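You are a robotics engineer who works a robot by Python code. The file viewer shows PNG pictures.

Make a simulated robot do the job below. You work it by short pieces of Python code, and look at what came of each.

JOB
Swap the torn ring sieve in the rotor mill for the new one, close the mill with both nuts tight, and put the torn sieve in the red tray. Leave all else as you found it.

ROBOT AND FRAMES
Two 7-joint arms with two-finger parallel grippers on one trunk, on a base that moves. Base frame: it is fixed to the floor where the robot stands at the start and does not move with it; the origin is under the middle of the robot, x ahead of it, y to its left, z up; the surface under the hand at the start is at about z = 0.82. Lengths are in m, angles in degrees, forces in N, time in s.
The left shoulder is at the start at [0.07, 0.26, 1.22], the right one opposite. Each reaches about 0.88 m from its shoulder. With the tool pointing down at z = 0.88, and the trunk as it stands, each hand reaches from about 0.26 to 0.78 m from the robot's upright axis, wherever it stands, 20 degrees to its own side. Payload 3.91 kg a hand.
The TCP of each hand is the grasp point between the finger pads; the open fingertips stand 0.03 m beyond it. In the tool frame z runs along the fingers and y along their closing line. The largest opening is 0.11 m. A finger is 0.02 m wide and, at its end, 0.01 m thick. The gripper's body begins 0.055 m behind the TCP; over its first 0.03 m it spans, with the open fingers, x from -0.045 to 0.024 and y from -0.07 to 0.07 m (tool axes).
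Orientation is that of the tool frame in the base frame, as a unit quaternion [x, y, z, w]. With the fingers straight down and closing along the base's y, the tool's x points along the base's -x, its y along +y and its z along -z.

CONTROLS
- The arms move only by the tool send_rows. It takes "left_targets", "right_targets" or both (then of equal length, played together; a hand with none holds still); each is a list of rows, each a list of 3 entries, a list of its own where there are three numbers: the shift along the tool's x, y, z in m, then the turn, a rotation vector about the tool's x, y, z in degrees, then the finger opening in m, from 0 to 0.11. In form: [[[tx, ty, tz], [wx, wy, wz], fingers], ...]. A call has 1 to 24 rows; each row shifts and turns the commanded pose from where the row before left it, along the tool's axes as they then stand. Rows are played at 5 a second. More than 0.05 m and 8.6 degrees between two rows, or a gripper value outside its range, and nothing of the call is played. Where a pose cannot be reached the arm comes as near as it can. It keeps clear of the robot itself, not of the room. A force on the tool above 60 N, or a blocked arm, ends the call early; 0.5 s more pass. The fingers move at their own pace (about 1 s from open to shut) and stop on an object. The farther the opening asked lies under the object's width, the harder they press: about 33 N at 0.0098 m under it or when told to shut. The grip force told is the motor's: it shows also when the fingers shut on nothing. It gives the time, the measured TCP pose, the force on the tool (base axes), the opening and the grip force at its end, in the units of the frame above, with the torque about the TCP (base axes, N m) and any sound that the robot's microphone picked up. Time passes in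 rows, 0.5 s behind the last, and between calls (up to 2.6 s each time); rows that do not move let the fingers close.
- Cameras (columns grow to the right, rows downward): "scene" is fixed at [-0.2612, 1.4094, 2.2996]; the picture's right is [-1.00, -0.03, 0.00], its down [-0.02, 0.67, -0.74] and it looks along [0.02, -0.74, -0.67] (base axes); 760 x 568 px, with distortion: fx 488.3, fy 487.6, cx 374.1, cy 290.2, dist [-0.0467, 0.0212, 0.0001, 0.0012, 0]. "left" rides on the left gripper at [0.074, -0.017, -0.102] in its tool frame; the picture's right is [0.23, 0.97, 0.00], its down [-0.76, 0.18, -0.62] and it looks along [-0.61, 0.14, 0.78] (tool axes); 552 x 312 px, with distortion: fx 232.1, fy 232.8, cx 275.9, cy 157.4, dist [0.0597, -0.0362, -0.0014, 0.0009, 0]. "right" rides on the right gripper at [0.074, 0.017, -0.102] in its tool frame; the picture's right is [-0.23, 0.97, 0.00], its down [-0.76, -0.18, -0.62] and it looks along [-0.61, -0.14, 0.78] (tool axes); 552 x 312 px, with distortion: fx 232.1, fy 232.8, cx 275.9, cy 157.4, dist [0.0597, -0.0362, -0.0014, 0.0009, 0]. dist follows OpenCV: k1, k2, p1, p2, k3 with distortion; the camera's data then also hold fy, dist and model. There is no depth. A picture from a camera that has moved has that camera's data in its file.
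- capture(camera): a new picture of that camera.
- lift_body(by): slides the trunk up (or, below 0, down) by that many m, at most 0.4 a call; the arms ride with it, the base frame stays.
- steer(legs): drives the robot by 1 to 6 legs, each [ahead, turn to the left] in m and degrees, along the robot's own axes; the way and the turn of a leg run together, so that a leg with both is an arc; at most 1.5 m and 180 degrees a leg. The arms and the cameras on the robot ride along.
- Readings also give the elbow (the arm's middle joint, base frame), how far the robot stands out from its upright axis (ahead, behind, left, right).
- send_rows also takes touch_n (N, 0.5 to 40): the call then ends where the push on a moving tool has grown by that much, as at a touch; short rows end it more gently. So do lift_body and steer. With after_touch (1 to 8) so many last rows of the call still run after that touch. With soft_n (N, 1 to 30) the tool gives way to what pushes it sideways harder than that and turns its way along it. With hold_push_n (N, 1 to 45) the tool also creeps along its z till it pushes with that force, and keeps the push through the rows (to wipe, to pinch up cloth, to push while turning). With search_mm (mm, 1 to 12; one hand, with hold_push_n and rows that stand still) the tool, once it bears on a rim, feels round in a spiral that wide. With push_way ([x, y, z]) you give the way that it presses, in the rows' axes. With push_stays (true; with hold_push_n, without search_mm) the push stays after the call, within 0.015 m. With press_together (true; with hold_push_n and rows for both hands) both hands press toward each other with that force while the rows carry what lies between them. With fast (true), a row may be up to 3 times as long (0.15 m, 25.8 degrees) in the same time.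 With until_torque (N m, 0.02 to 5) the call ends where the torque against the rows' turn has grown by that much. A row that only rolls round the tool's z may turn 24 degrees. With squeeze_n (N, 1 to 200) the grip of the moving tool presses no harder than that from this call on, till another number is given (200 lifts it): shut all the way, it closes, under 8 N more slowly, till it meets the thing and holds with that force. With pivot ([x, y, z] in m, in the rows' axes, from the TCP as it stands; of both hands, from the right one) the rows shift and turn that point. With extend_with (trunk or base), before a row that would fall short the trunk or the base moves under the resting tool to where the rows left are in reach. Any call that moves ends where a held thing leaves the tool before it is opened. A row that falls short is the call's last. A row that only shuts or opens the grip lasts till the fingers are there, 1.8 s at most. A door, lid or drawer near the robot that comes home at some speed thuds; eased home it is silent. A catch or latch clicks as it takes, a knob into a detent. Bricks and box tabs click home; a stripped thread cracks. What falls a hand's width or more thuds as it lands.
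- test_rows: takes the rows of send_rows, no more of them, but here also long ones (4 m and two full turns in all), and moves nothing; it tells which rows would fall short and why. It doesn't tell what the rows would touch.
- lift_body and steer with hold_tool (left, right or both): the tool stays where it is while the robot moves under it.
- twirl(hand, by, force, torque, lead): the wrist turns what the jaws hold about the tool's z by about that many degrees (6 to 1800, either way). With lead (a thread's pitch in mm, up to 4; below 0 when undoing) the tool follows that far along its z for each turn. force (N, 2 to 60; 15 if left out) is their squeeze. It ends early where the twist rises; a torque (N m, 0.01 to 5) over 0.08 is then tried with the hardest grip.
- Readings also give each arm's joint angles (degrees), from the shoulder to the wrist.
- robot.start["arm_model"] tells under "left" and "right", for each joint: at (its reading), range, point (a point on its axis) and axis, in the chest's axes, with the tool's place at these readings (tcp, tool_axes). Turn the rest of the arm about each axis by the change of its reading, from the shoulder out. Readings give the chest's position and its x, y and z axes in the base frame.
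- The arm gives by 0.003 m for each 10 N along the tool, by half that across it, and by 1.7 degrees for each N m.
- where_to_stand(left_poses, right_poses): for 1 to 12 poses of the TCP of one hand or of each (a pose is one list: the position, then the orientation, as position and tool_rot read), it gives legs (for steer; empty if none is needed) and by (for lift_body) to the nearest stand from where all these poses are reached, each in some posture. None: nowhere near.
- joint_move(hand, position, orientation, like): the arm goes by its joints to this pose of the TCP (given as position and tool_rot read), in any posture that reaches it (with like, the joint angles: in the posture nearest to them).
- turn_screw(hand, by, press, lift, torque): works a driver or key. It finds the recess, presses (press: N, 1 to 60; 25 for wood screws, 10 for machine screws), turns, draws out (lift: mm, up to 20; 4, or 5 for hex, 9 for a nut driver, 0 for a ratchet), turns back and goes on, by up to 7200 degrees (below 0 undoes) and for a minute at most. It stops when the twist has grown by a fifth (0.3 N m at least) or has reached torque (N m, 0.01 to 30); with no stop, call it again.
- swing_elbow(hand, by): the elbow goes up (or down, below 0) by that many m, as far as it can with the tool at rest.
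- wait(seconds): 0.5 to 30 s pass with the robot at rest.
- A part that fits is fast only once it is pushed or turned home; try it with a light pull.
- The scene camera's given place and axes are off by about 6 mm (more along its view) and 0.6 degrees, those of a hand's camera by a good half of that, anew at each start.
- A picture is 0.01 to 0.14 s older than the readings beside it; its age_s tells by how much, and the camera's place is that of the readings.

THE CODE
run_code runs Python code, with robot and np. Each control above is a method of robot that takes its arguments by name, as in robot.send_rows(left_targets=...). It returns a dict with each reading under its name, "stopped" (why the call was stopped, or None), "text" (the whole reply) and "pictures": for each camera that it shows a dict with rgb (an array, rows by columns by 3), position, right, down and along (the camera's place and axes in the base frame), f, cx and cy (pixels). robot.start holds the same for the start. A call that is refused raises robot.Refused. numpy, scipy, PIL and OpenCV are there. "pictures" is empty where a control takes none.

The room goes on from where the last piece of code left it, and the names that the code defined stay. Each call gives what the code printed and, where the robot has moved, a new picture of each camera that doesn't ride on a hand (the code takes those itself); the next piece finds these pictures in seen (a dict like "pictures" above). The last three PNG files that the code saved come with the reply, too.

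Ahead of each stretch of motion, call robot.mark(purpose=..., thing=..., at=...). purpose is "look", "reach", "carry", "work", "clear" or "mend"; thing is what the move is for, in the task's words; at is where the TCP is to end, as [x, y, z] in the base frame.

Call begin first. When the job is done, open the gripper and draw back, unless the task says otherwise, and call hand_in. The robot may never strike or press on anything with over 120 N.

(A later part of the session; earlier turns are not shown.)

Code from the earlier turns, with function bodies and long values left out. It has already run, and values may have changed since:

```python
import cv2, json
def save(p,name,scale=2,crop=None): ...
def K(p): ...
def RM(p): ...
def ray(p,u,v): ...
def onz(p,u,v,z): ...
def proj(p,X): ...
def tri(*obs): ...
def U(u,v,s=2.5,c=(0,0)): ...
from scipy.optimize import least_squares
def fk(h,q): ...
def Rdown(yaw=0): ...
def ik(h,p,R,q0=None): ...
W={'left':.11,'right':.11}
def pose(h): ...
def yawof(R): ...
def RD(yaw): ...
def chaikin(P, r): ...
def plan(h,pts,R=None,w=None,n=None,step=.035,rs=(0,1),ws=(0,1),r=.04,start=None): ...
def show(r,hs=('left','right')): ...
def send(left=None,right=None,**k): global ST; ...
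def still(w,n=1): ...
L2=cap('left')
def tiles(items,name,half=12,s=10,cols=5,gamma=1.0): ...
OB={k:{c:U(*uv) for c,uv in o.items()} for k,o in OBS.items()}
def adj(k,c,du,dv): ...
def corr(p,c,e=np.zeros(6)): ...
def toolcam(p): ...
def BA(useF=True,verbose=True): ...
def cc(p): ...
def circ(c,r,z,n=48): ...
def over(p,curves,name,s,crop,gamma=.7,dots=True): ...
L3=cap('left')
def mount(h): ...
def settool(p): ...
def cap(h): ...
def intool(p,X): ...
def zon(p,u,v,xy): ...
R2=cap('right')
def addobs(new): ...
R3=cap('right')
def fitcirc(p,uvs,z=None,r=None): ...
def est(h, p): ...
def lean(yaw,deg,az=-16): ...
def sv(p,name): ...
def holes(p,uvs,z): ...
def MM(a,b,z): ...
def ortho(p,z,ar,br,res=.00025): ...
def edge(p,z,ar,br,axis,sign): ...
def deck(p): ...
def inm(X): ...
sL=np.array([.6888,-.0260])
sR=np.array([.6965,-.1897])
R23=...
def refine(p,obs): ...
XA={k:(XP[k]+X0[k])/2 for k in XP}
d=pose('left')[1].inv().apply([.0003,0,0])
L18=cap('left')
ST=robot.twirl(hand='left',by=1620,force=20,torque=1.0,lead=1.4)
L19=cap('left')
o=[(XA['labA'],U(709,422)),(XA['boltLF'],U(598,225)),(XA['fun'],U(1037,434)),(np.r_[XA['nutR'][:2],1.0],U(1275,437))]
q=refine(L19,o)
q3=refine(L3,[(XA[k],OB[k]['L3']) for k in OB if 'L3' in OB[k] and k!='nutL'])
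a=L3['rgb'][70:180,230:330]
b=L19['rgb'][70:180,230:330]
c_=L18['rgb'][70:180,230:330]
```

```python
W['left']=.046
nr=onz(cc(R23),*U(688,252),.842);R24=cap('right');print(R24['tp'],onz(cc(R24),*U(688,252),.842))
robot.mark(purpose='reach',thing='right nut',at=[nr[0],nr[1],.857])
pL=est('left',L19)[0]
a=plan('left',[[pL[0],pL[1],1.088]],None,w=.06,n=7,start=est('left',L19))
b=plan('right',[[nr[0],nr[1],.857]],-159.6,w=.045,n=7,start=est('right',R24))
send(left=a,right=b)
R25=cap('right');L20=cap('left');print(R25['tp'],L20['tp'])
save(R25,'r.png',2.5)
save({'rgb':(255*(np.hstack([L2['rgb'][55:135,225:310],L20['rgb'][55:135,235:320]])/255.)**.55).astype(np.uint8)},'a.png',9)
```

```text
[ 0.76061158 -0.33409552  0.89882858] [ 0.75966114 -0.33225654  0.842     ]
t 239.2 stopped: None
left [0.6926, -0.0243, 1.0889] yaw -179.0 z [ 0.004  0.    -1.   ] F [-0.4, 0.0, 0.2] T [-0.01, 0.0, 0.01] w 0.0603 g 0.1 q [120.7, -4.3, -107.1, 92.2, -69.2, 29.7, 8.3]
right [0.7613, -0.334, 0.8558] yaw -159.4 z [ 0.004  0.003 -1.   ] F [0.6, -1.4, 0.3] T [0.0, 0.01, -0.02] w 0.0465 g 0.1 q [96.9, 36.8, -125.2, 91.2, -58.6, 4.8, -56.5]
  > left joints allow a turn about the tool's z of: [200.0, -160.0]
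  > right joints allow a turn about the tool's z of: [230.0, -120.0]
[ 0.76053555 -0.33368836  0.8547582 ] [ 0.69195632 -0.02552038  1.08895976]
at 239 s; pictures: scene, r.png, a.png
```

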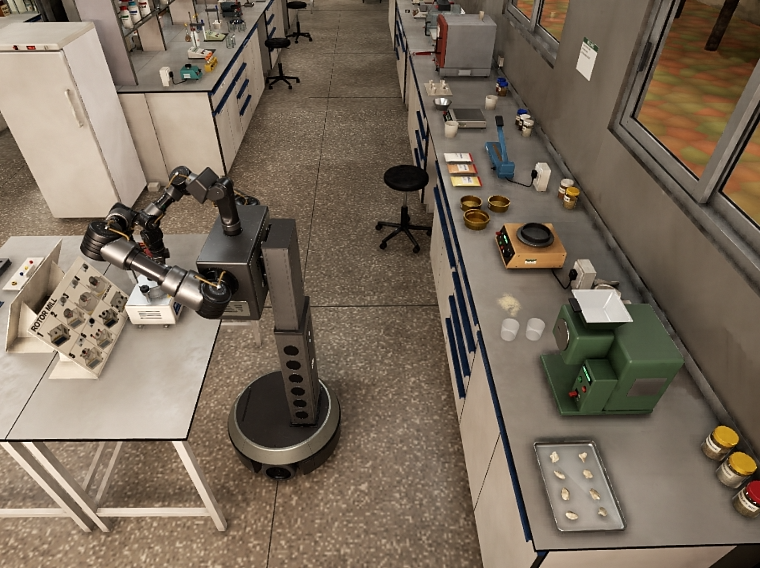

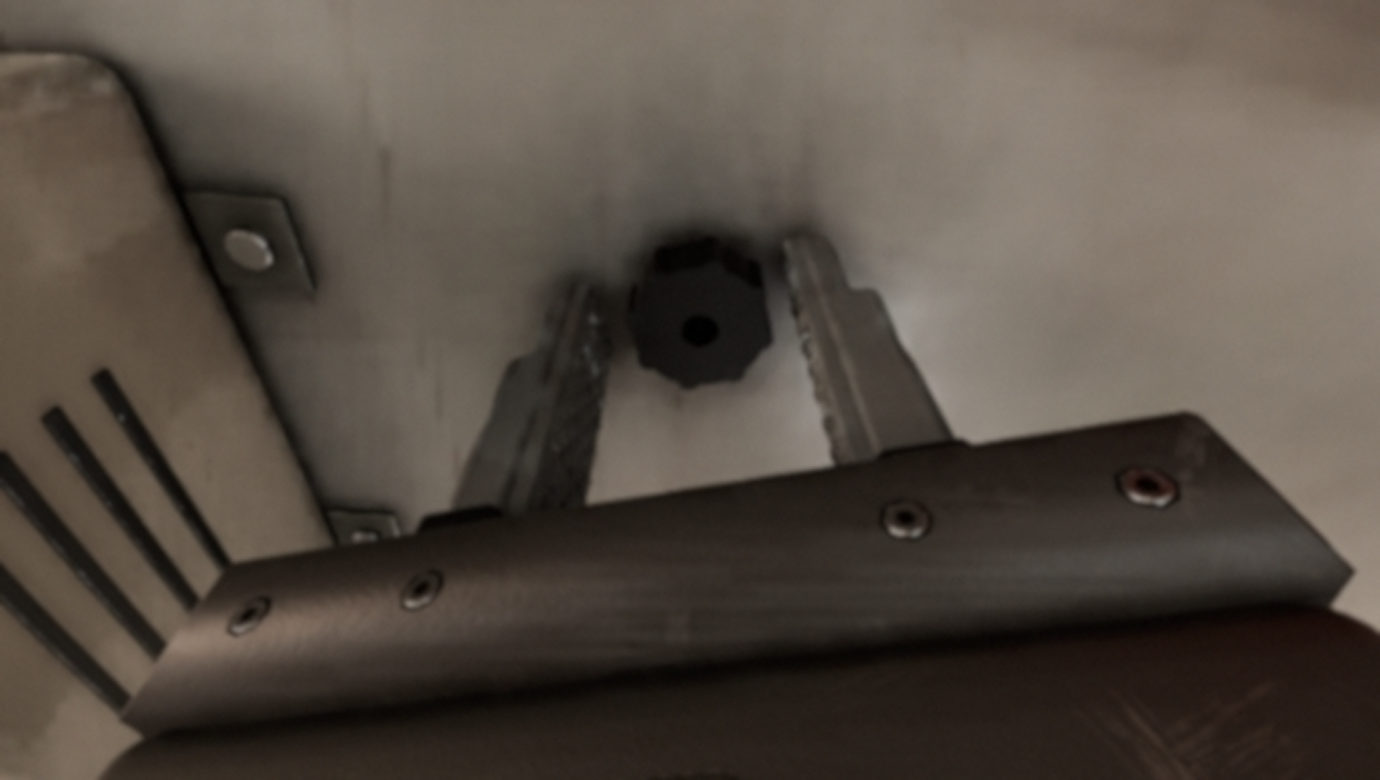

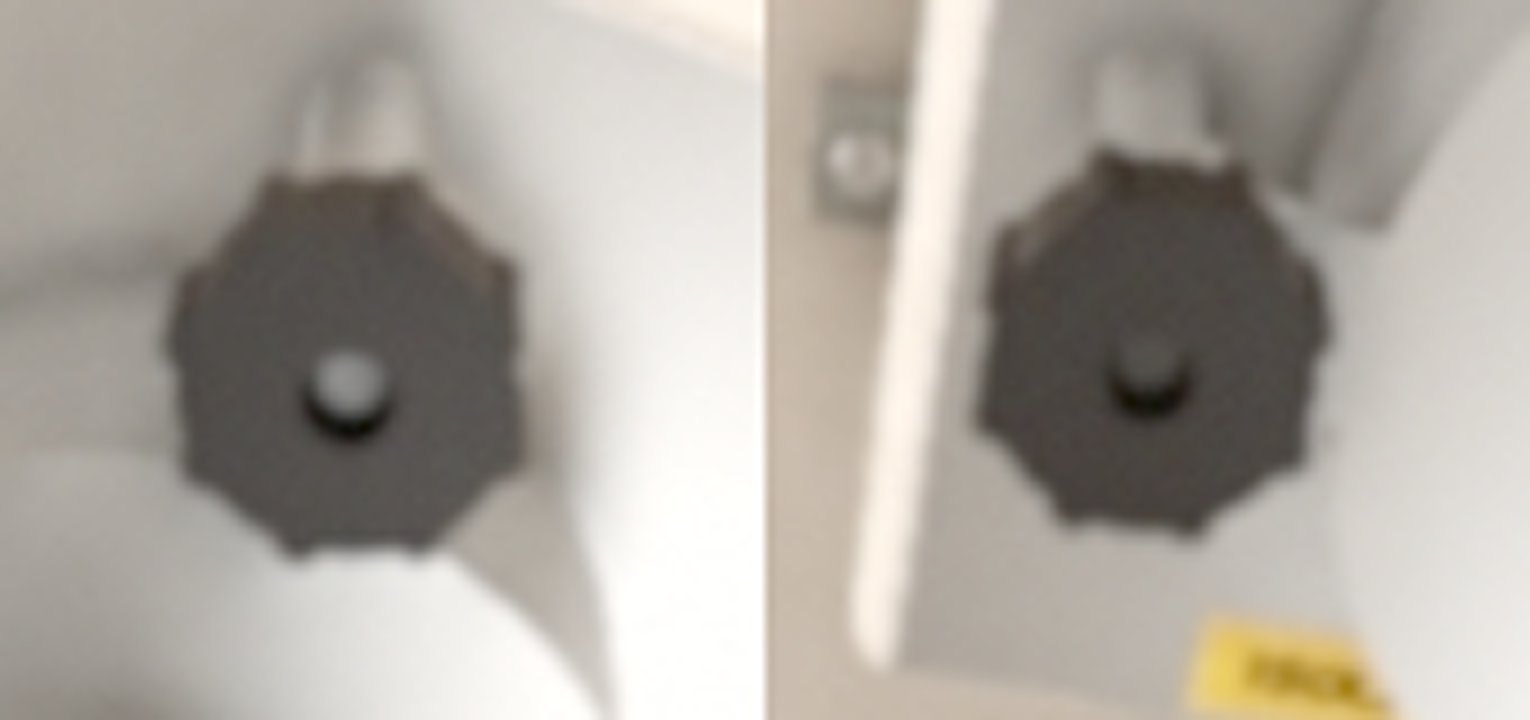

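```python
e=intool(R25,onz(cc(R25),*U(700,331),.842));print(e)
send(right=[[[0,float(e[1]),-.0012],[0,0,0],.040]]+still(0.0,1),squeeze_n=22)
R26=cap('right');pR=est('right',R26)[0];dzR=pR[2]-.842;print('nut top below TCP',dzR)
b=plan('right',[[pR[0],pR[1],1.045],[sR[0]+.008,sR[1]-.02,1.07],[sR[0],sR[1],1.064],[sR[0],sR[1],1.047]],-170,r=.05,step=.028,start=est('right',R26))
a=plan('left',[[.66,.15,1.13]],-130,w=.11,n=11);a+=still(.11,len(b)-11)
t=robot.test_rows(left_targets=a,right_targets=b)['text'];print(len(a),t)
if t.startswith('every') and .027<ST['right_width']<.034:
    robot.mark(purpose='carry',thing='right nut',at=[sR[0],sR[1],1.025])
    send(left=a,right=b)
    R27=cap('right');L21=cap('left');print(R27['tp'],L21['tp'])
    save(R27,'r.png',2.5);save(L21,'l.png',2.5)
```

```text
[-0.00045999  0.00095061  0.01275699]
t 240.4 stopped: None
right [0.7616, -0.3363, 0.8579] yaw -159.5 z [-0.005  0.003 -1.   ] F [-0.2, 0.5, 0.6] T [-0.01, 0.0, -0.01] w 0.029 g 19.4 q [97.1, 36.8, -125.2, 90.5, -59.0, 5.7, -56.9]
  > right joints allow a turn about the tool's z of: [230.0, -120.0]
nut top below TCP 0.016040014029258254
15 every row is in reach
t 243.9 stopped: None
left [0.6568, 0.1479, 1.1306] yaw -130.0 z [ 0.002  0.001 -1.   ] F [0.1, -0.3, -0.2] T [0.0, 0.02, 0.02] w 0.1083 g 0.1 q [129.6, 22.0, -109.0, 118.3, -69.5, 30.4, 55.7]
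right [0.6961, -0.1888, 1.0441] yaw -170.0 z [ 0.002 -0.004 -1.   ] F [-0.2, 0.1, -0.4] T [0.0, 0.0, 0.0] w 0.0288 g 19.5 q [118.2, 26.1, -113.9, 114.3, -70.0, 18.5, -13.8]
  > left joints allow a turn about the tool's z of: [230.0, -110.0]
  > right joints allow a turn about the tool's z of: [180.0, -160.0]
[ 0.69615024 -0.18818035  1.04483538] [0.65573432 0.14867802 1.12973981]
at 244 s; pictures: scene, r.png, l.png
```

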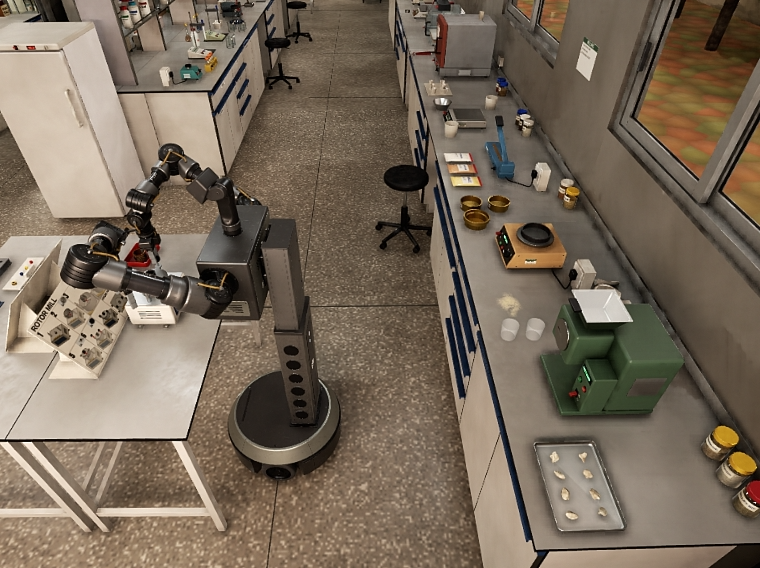

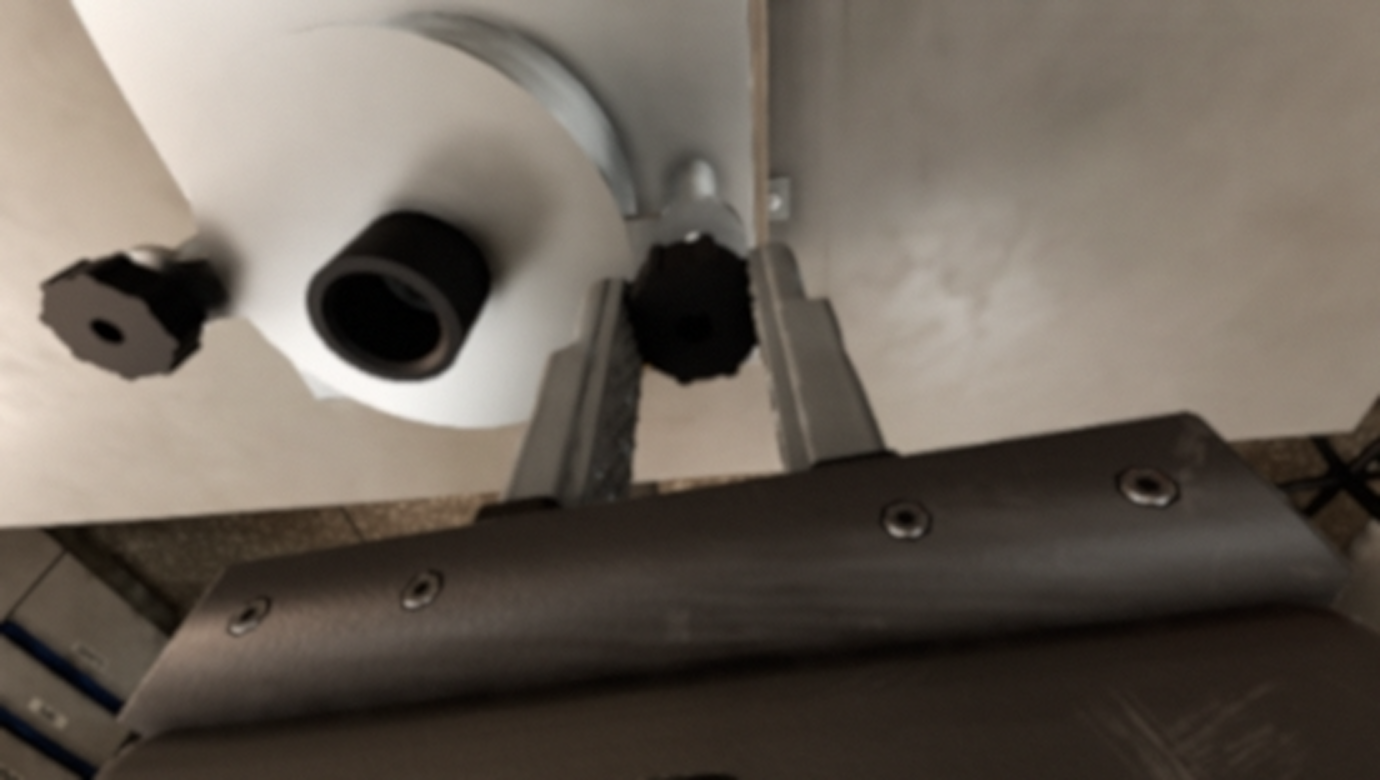

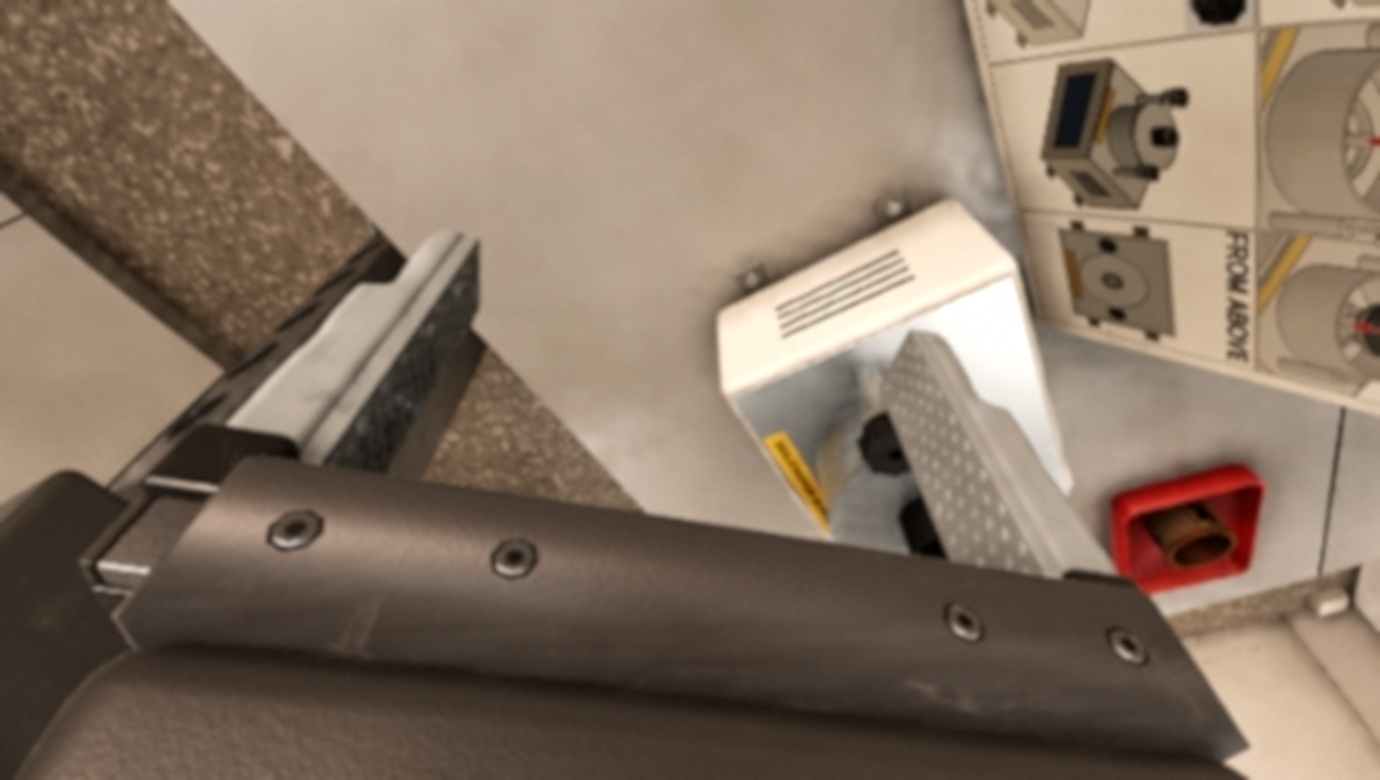

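```python
print('raw',onz(cc(R27),*U(107,329),1.0055),onz(cc(R27),*U(384,317),1.0137),XA['nutL'],XA['fun'])
q=refine(R27,[(XA['nutL'],U(107,329)),(XA['fun'],U(383,318))])
top=onz(q,*U(693,326),R27['tp'][2]-.0153);print('nut top',top,'stud',XA['nutR'],'tool',intool(R27,onz(cc(R27),*U(693,326),R27['tp'][2]-.0153)))
over(q,[circ(XA['nutR'],.004,.985,16),circ(XA['nutR'],.014,.985,32),circ(XA['nutR'],.0085,.93,24),circ(XA['fun'],.0185,1.014),circ(top,.004,top[2],12),circ(XA['nutL'],.004,1.0055,12)],'a.png',5.5,(10,50,330,170),.5)
```

```text
raw [ 0.68842555 -0.02452265  1.0055    ] [ 0.69294307 -0.10716363  1.0137    ] [ 0.68880058 -0.02616112  1.00542515] [ 0.692395   -0.1080924   1.01364645]
pose corr [-0.2 -1.  -0.4 -0.5 -0.1 -0.6] res 0.8
nut top [ 0.69574433 -0.18868198  1.02953538] stud [ 0.69696746 -0.18963529  1.00512511] tool [-0.00031957 -0.00065659  0.01529676]
at 244 s; pictures: a.png
```

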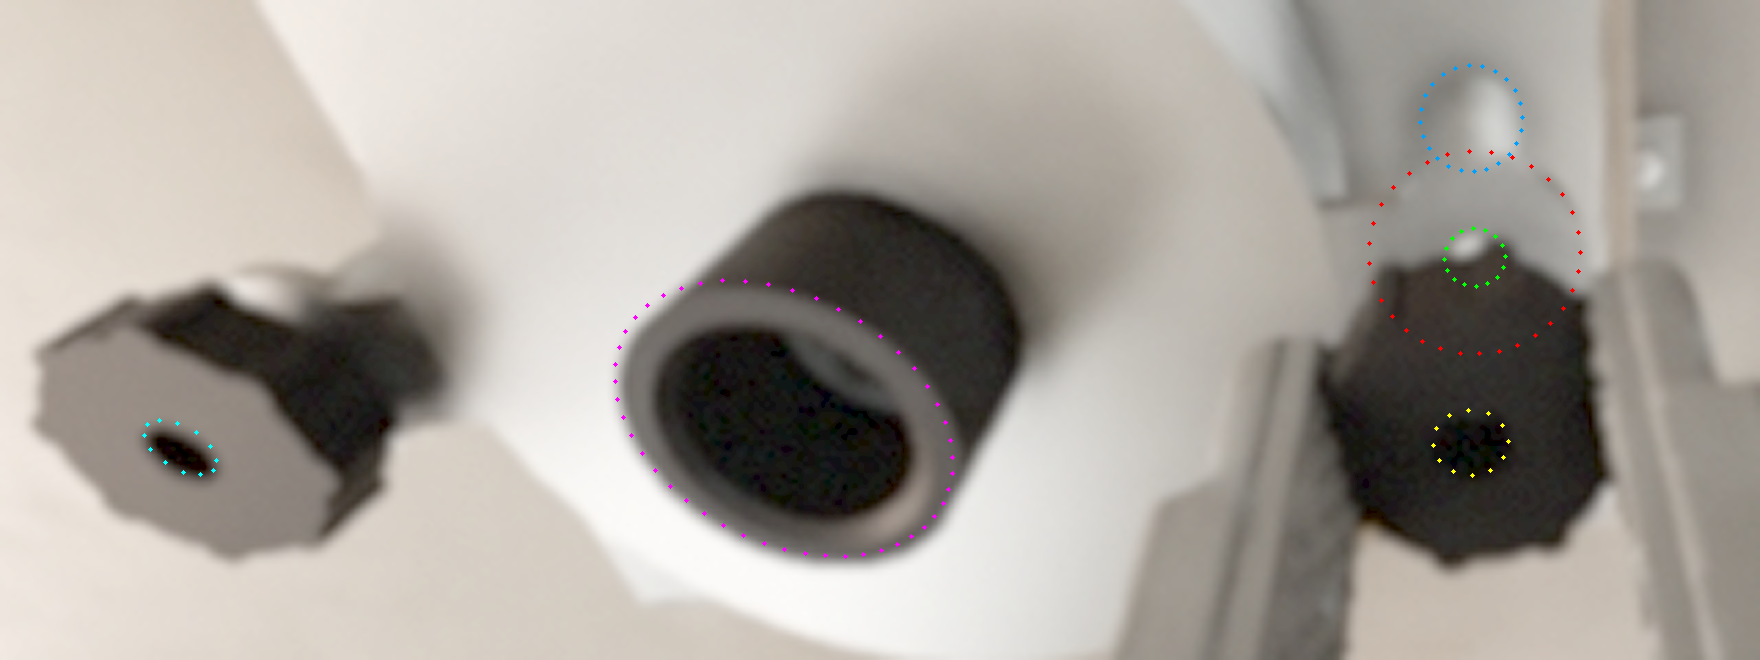

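```python
robot.mark(purpose='carry',thing='right nut',at=[sR[0],sR[1],1.027])
d=pose('right')[1].inv().apply([.0008,-.0008,0])
send(right=[[[float(d[0]),float(d[1]),.002],[0,0,0],0.0]]+[[[0,0,.002],[0,0,0],0.0] for _ in range(12)],touch_n=4)
R28=cap('right');print(R28['tp']);save(R28,'r.png',2.5)
```

```text
t 246.8 stopped: stopped in row 12 (right hand): the force on the tool changed by as much as was asked; the commanded pose now lies on the row's line, as far along as the tool got
right [0.6982, -0.19, 1.0275] yaw -170.0 z [ 0.004 -0.002 -1.   ] F [-0.9, -0.6, 1.2] T [-0.01, 0.1, -0.02] w 0.0288 g 19.2 q [116.0, 26.1, -114.5, 114.4, -69.3, 15.9, -13.8]
  > right joints allow a turn about the tool's z of: [180.0, -160.0]
  > stopped in row 12 (right hand): the force on the tool changed by as much as was asked; the commanded pose now lies on the row's line, as far along as the tool got
[ 0.69637459 -0.18947385  1.02567177]
at 247 s; pictures: scene, r.png
```

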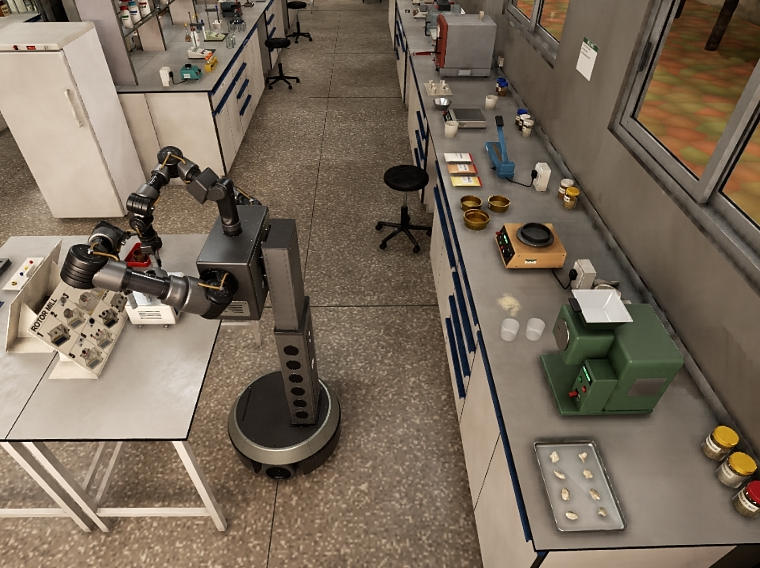

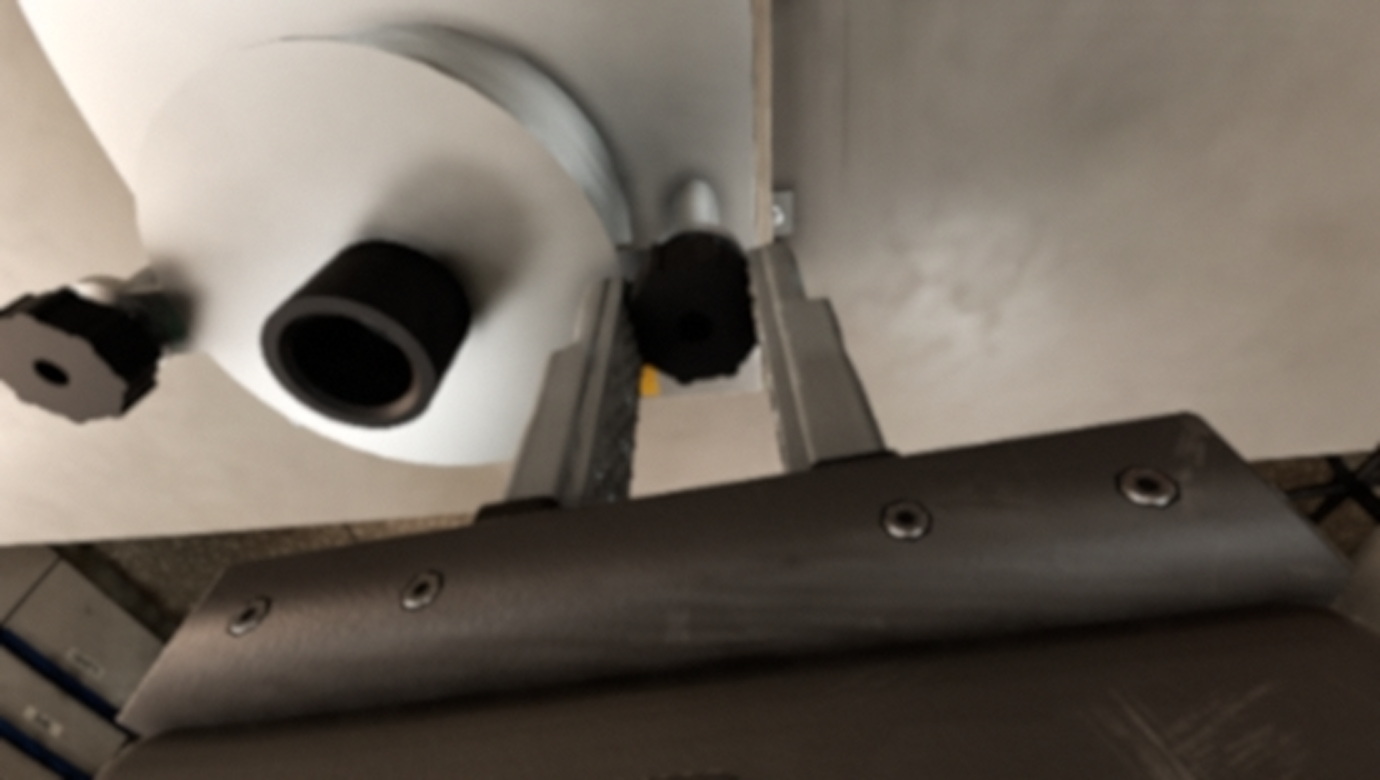

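```python
robot.mark(purpose='work',thing='right nut',at=[sR[0],sR[1],1.021])
ST=robot.twirl(hand='right',by=1620,force=20,torque=0.7,lead=1.4);show(ST,['right'])
R29=cap('right');save(R29,'r.png',2.5);print(R29['tp'])
```

```text
t 297.5 stopped: it turns too hard, or the strokes slip, at about 0.62 N m
right [0.6984, -0.1902, 1.0206] yaw 162.4 z [ 0.007 -0.005 -1.   ] F [-0.3, 0.1, 0.6] T [0.0, 0.0, 0.07] w 0.0446 g 0.1 q [104.8, 28.7, -97.5, 113.2, -84.7, 11.3, 12.0]
  > left_mean force: [-0.01, 0.14, 0.2]
  > right_mean force: [-0.21, 0.48, -0.11]
  > fingers rolled: 1076.0
  > strokes: 9
  > stopped: it turns too hard, or the strokes slip, at about 0.62 N m
[ 0.69640861 -0.19124837  1.02115492]
at 298 s; pictures: scene, r.png
```

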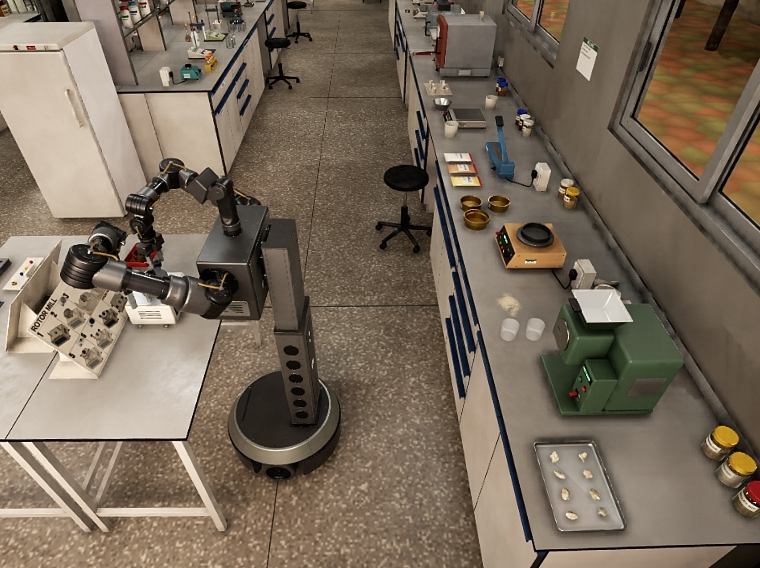

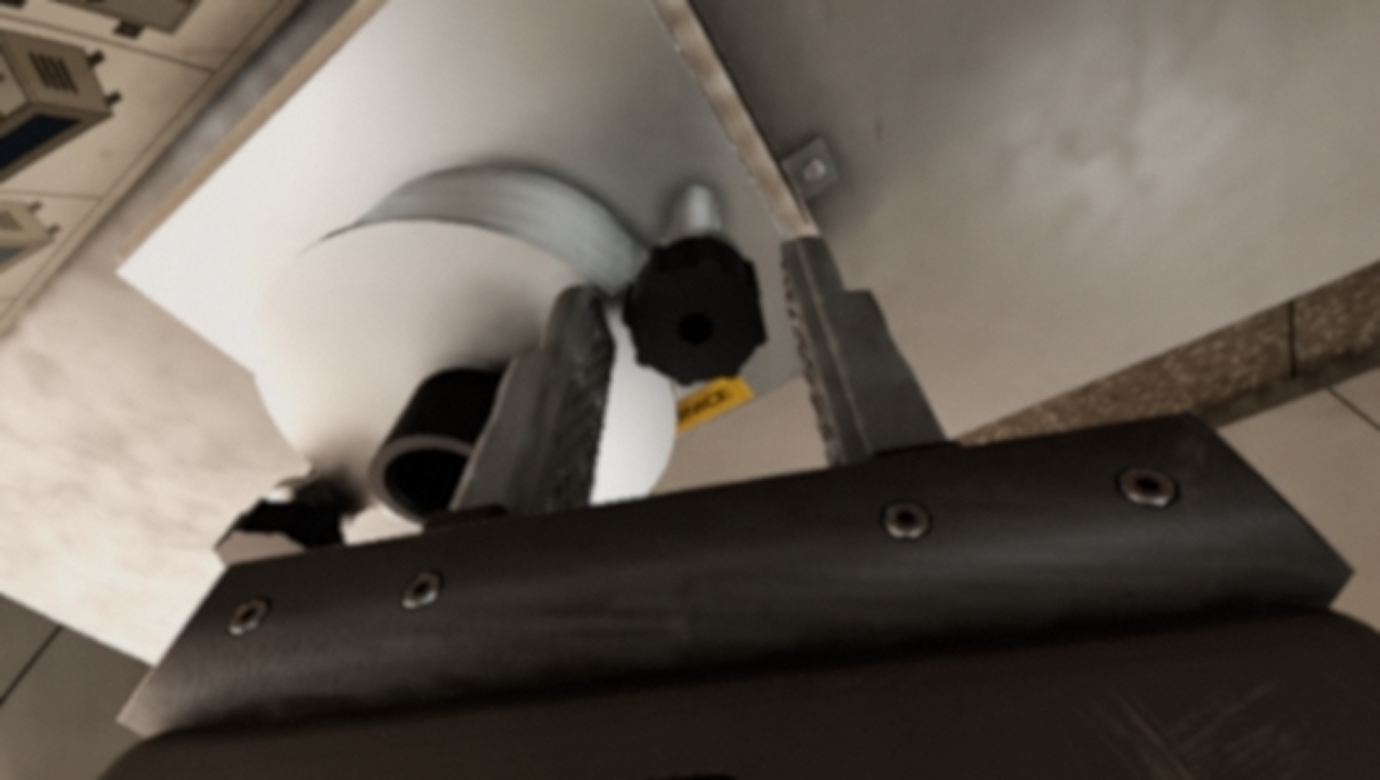

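```python
print('now raw',zon(cc(R29),*U(695,328),XA['nutR']),'first raw',zon(cc(R3),*U(698,320),XA['nutR']))
q=refine(R29,[(XA['labD'],U(741,374)),(XA['labC'],U(754,400)),(XA['fun'],U(432,478))])
print(zon(q,*U(695,328),XA['nutR']))
n=XA['nutR']
over(q,[circ(n,.004,1.0052,16),circ(n,.0172,1.0052,32),circ(n,.014,.985,32),circ(n,.0085,.93,24),circ(XA['fun'],.0185,1.014),circ(XA['fun'],.0605,.985,96)],'a.png',8,(130,55,330,215),.45)
a=R3['rgb'][60:170,230:330];b=R29['rgb'][60:170,230:330];c_=R28['rgb'][60:170,230:330]
save({'rgb':(255*(np.hstack([a,b,c_])/255.)**.45).astype(np.uint8)},'b.png',6)
```

```text
now raw [ 0.6962 -0.191   1.0068] first raw [ 0.6956 -0.1888  1.0057]
pose corr [-1.6  1.9 -1.5  2.9 -6.8  3.1] res 5.1
[ 0.6966 -0.1902  1.009 ]
at 298 s; pictures: a.png, b.png
```

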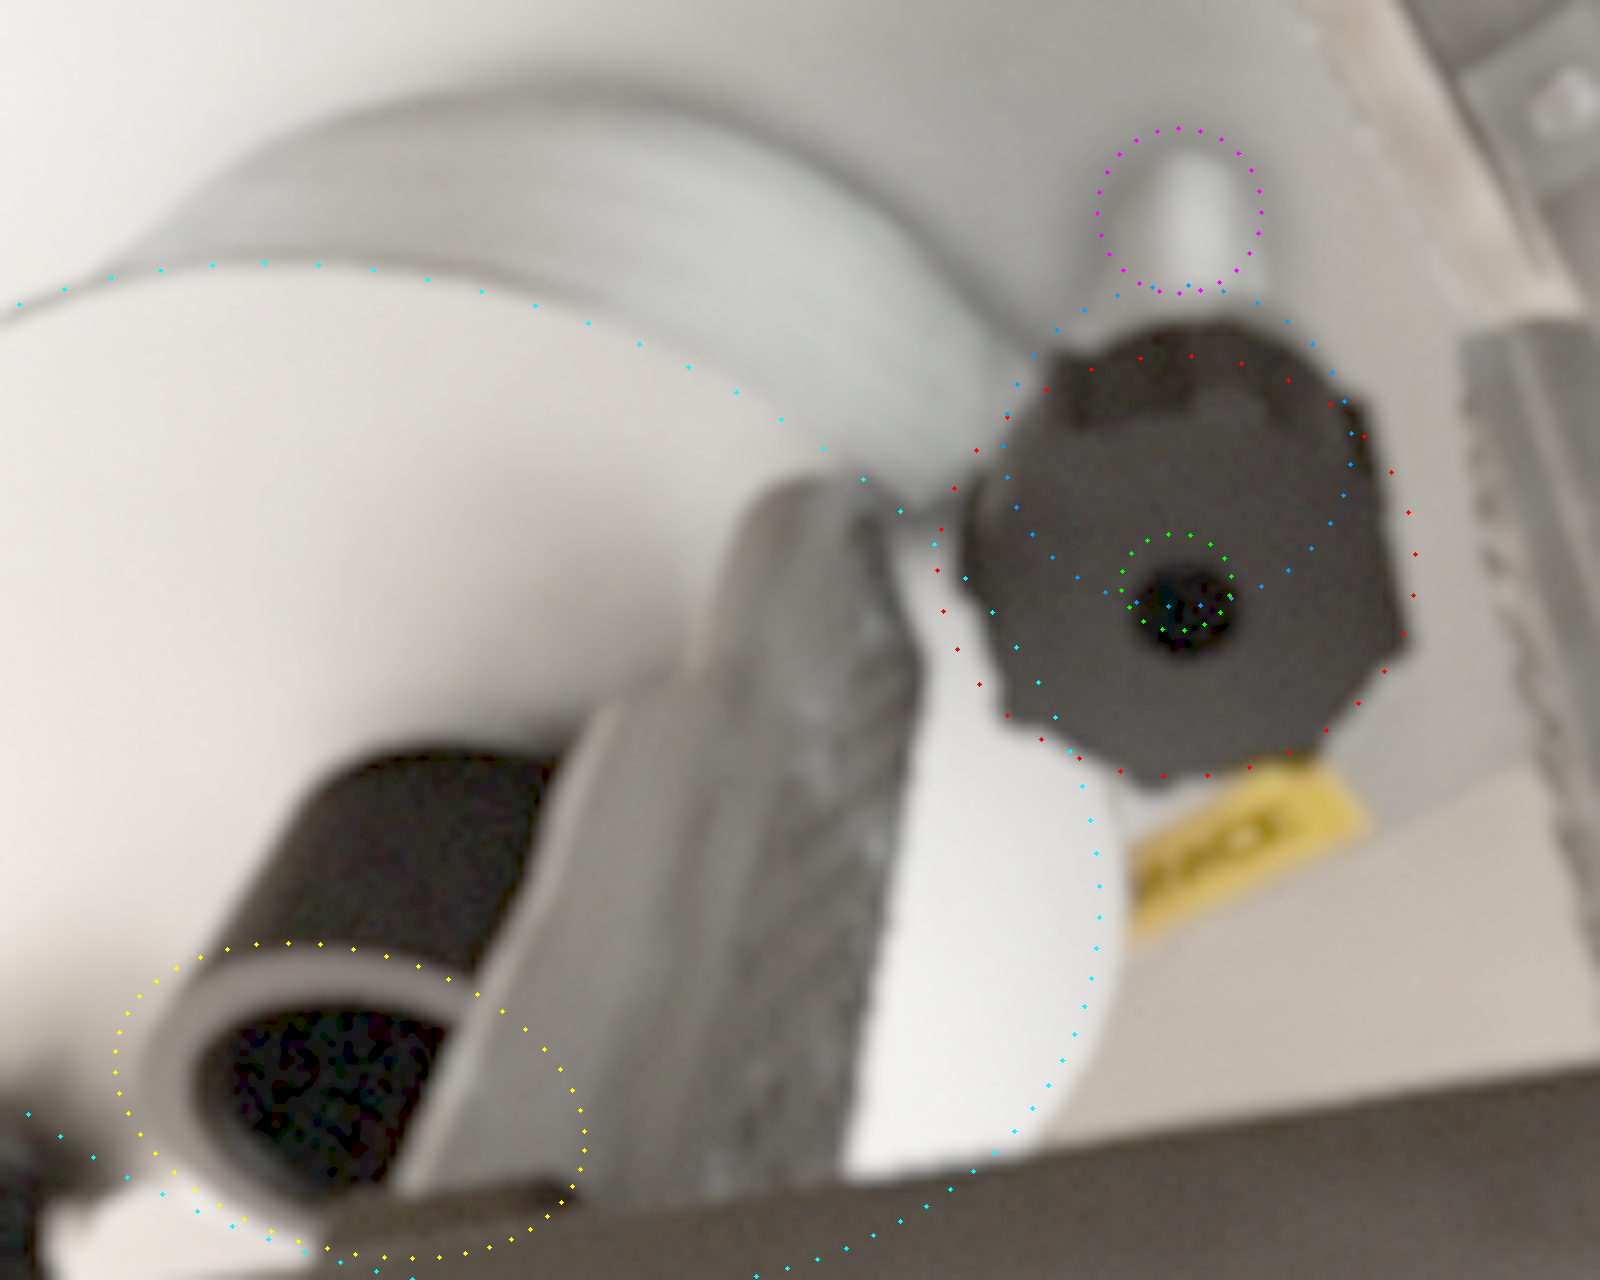

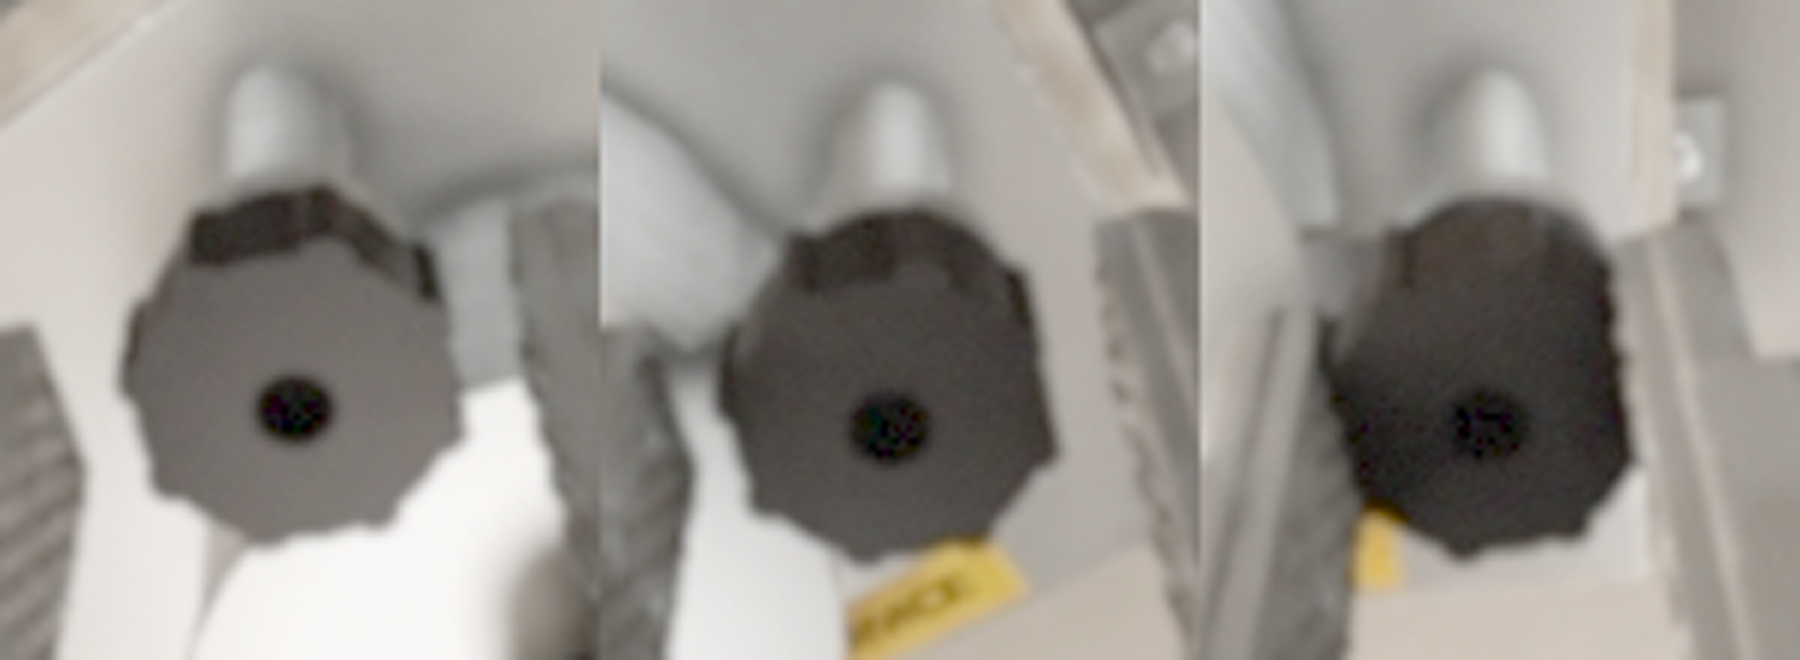

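```python
W['right']=.046
robot.mark(purpose='clear',thing='right nut',at=[.66,-.30,1.14])
pR=est('right',R29)[0]
send(right=plan('right',[[pR[0],pR[1],1.088]],None,w=.075,n=6,start=est('right',R29)))
R30=cap('right');print(R30['tp']);save(R30,'r.png',2.5)
save({'rgb':(255*(np.hstack([R2['rgb'][45:120,240:320],R30['rgb'][45:120,240:320]])/255.)**.5).astype(np.uint8)},'a.png',10)
```

```text
t 299.4 stopped: None
right [0.6979, -0.1892, 1.0903] yaw 162.4 z [ 0.007 -0.007 -1.   ] F [0.1, 0.3, 0.0] T [0.0, -0.01, -0.02] w 0.0756 g 0.1 q [122.6, 26.3, -111.1, 113.1, -73.5, 23.9, 12.6]
  > right joints allow a turn about the tool's z of: [160.0, -190.0]
[ 0.69606969 -0.18949134  1.088727  ]
at 299 s; pictures: scene, r.png, a.png
```

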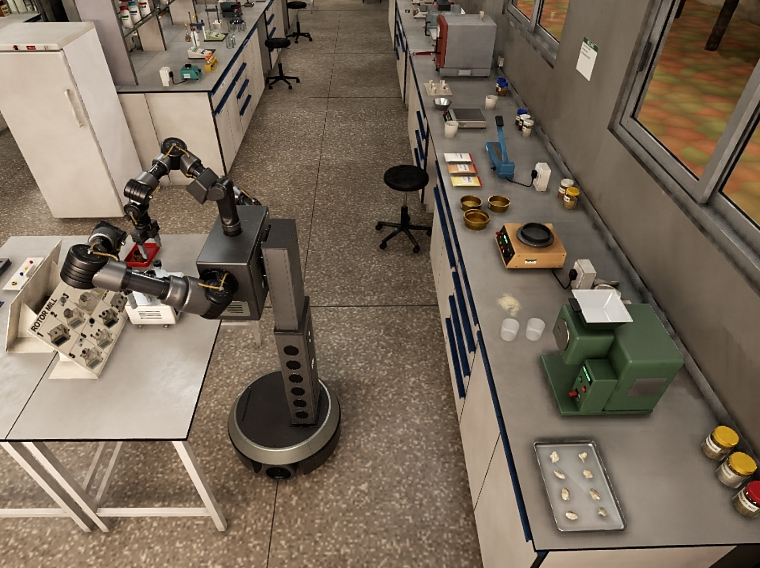

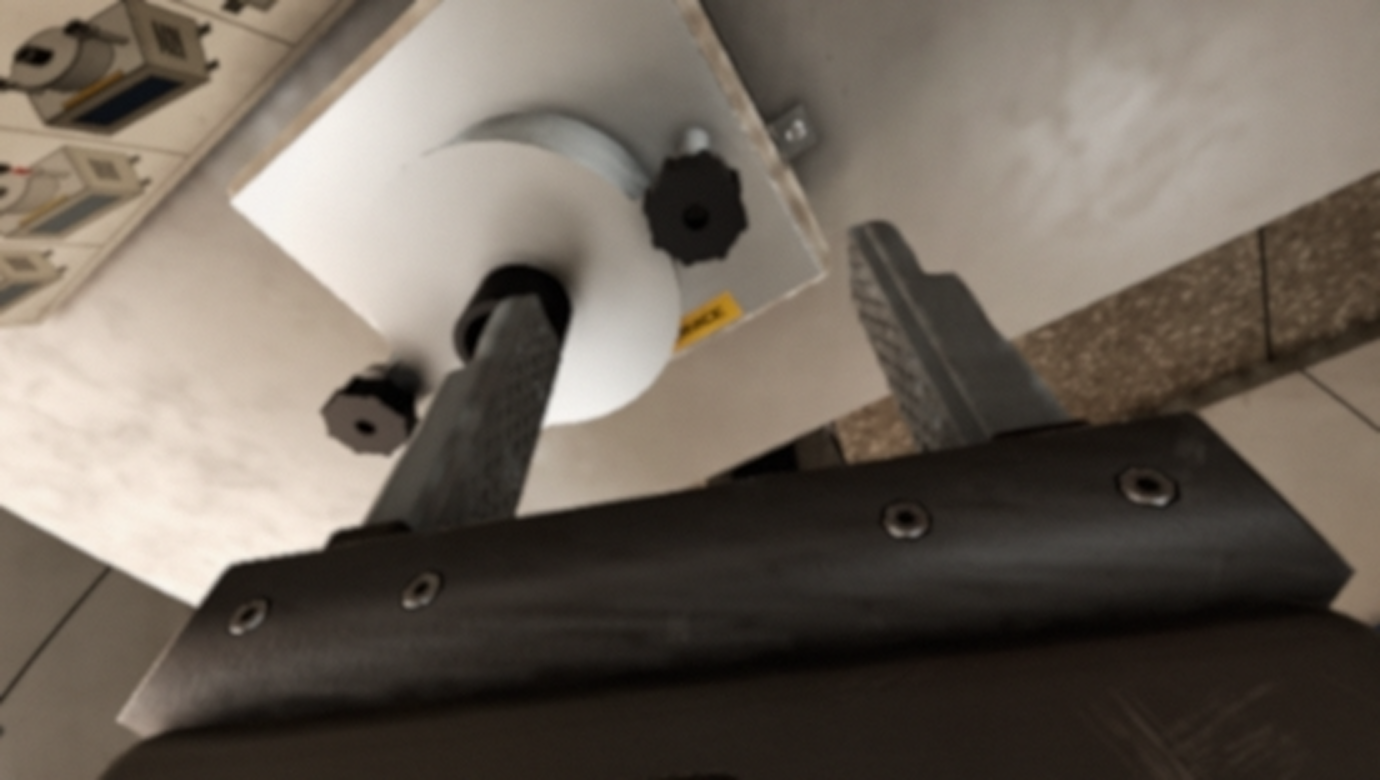

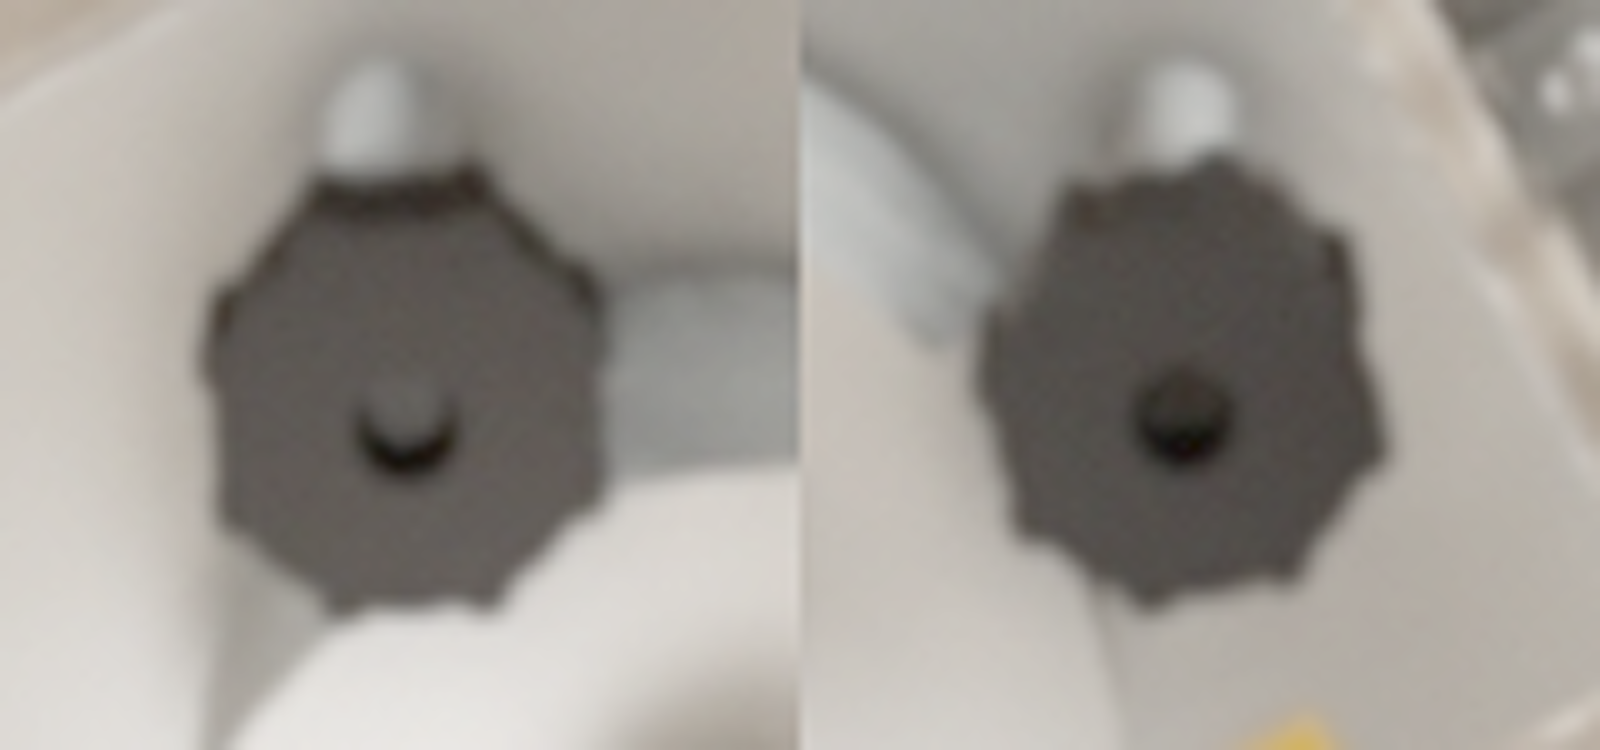

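```python
from scipy.ndimage import gaussian_filter
def avgcap(h,n=8):
    ps=[cap(h) for _ in range(n)];p=ps[0];p['f32']=np.mean([x['rgb'].astype(float) for x in ps],0);p['rgb']=p['f32'].round().astype(np.uint8);return p
R30a=avgcap('right')
def fithole(p,uv,z=1.0055,rs=.0032,lin=True):
    q=cc(p);u0,v0=int(round(uv[0])),int(round(uv[1]));H=10;S=5
    img=(p.get('f32',p['rgb']).astype(float).mean(2)[v0-H:v0+H+1,u0-H:u0+H+1])/255
    g=(np.arange((2*H+1)*S)+.5)/S-.5-H;uu,vv=np.meshgrid(u0+g,v0+g)
    x=cv2.undistortPoints(np.c_[uu.ravel(),vv.ravel()][:,None,:],K(q),np.array(q['dist']))[:,0,:]
    D=np.c_[x,np.ones(len(x))]@RM(q).T;D=D/-D[:,2:3]
    P=(q['position']+D*(q['position'][2]-z))[:,:2]*1000;c0=onz(q,*uv,z)[:2]*1000
    sg=lambda t:1/(1+np.exp(np.clip(-t/.05,-50,50)));G=2.2 if lin else 1
    def model(x):
        c=c0+x[:2];a=sg(x[2]-np.linalg.norm(P-c,axis=1));b=sg(rs*1000-np.linalg.norm(P+D[:,:2]*x[3]-c,axis=1))
        I=(1-a)*abs(x[4])**G+a*(b*abs(x[5])**G+(1-b)*abs(x[6])**G)
        return gaussian_filter(I.reshape(uu.shape),abs(x[7])*S)[S//2::S,S//2::S]**(1/G)
    s=least_squares(lambda x:(model(x)-img).ravel(),[0,0,4,5,img[0,0],img[H-1,H],.02,.9],diff_step=None,x_scale=[1,1,1,1,.05,.05,.05,.3])
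    return s.x.round(2),(s.fun.std()*255).round(2),proj(q,np.r_[(c0+s.x[:2])/1000,z])[0].round(2)
for n,p,uv in[('R2',R2,U(701,219)),('R30',R30a,U(696,216)),('L2',L2,U(659,248)),('L20',L20,U(1152-765,377,9,(235,55)))]:
    for lin in(True,False): print(n,lin,*fithole(p,uv,lin=lin))
save({'rgb':(255*np.clip(np.hstack([R2['rgb'][72:102,265:295],R30a['rgb'][71:101,263:293],L2['rgb'][84:114,248:278],L20['rgb'][81:111,262:292]])/90.,0,1)**.8).astype(np.uint8)},'a.png',14)
```

```text
R2 True [ 0.06  0.38  4.51  7.5   0.13  0.14 -0.    0.78] 1.59 [280.21  87.76]
R2 False [0.02 0.26 4.12 5.68 0.13 0.14 0.   0.96] 1.6 [280.21  87.61]
R30 True [-0.3   0.29  4.68  7.27  0.09  0.04  0.    0.91] 1.04 [277.97  86.59]
R30 False [-0.16  0.21  4.24  4.89  0.09  0.04  0.    1.1 ] 1.06 [277.98  86.4 ]
L2 True [-0.02 -0.62  4.54  7.18  0.13  0.31 -0.    0.78] 2.55 [263.01  99.55]
L2 False [-0.14 -0.25  4.33  4.92  0.13  0.33 -0.    1.01] 1.98 [263.04  99.1 ]
L20 True [-0.57  0.18  4.53  7.52  0.1   0.12 -0.    0.85] 1.08 [277.18  97.03]
L20 False [-0.36  0.23  4.14  5.44  0.1   0.12  0.    1.04] 1.07 [277.18  96.78]
at 299 s; pictures: a.png
```

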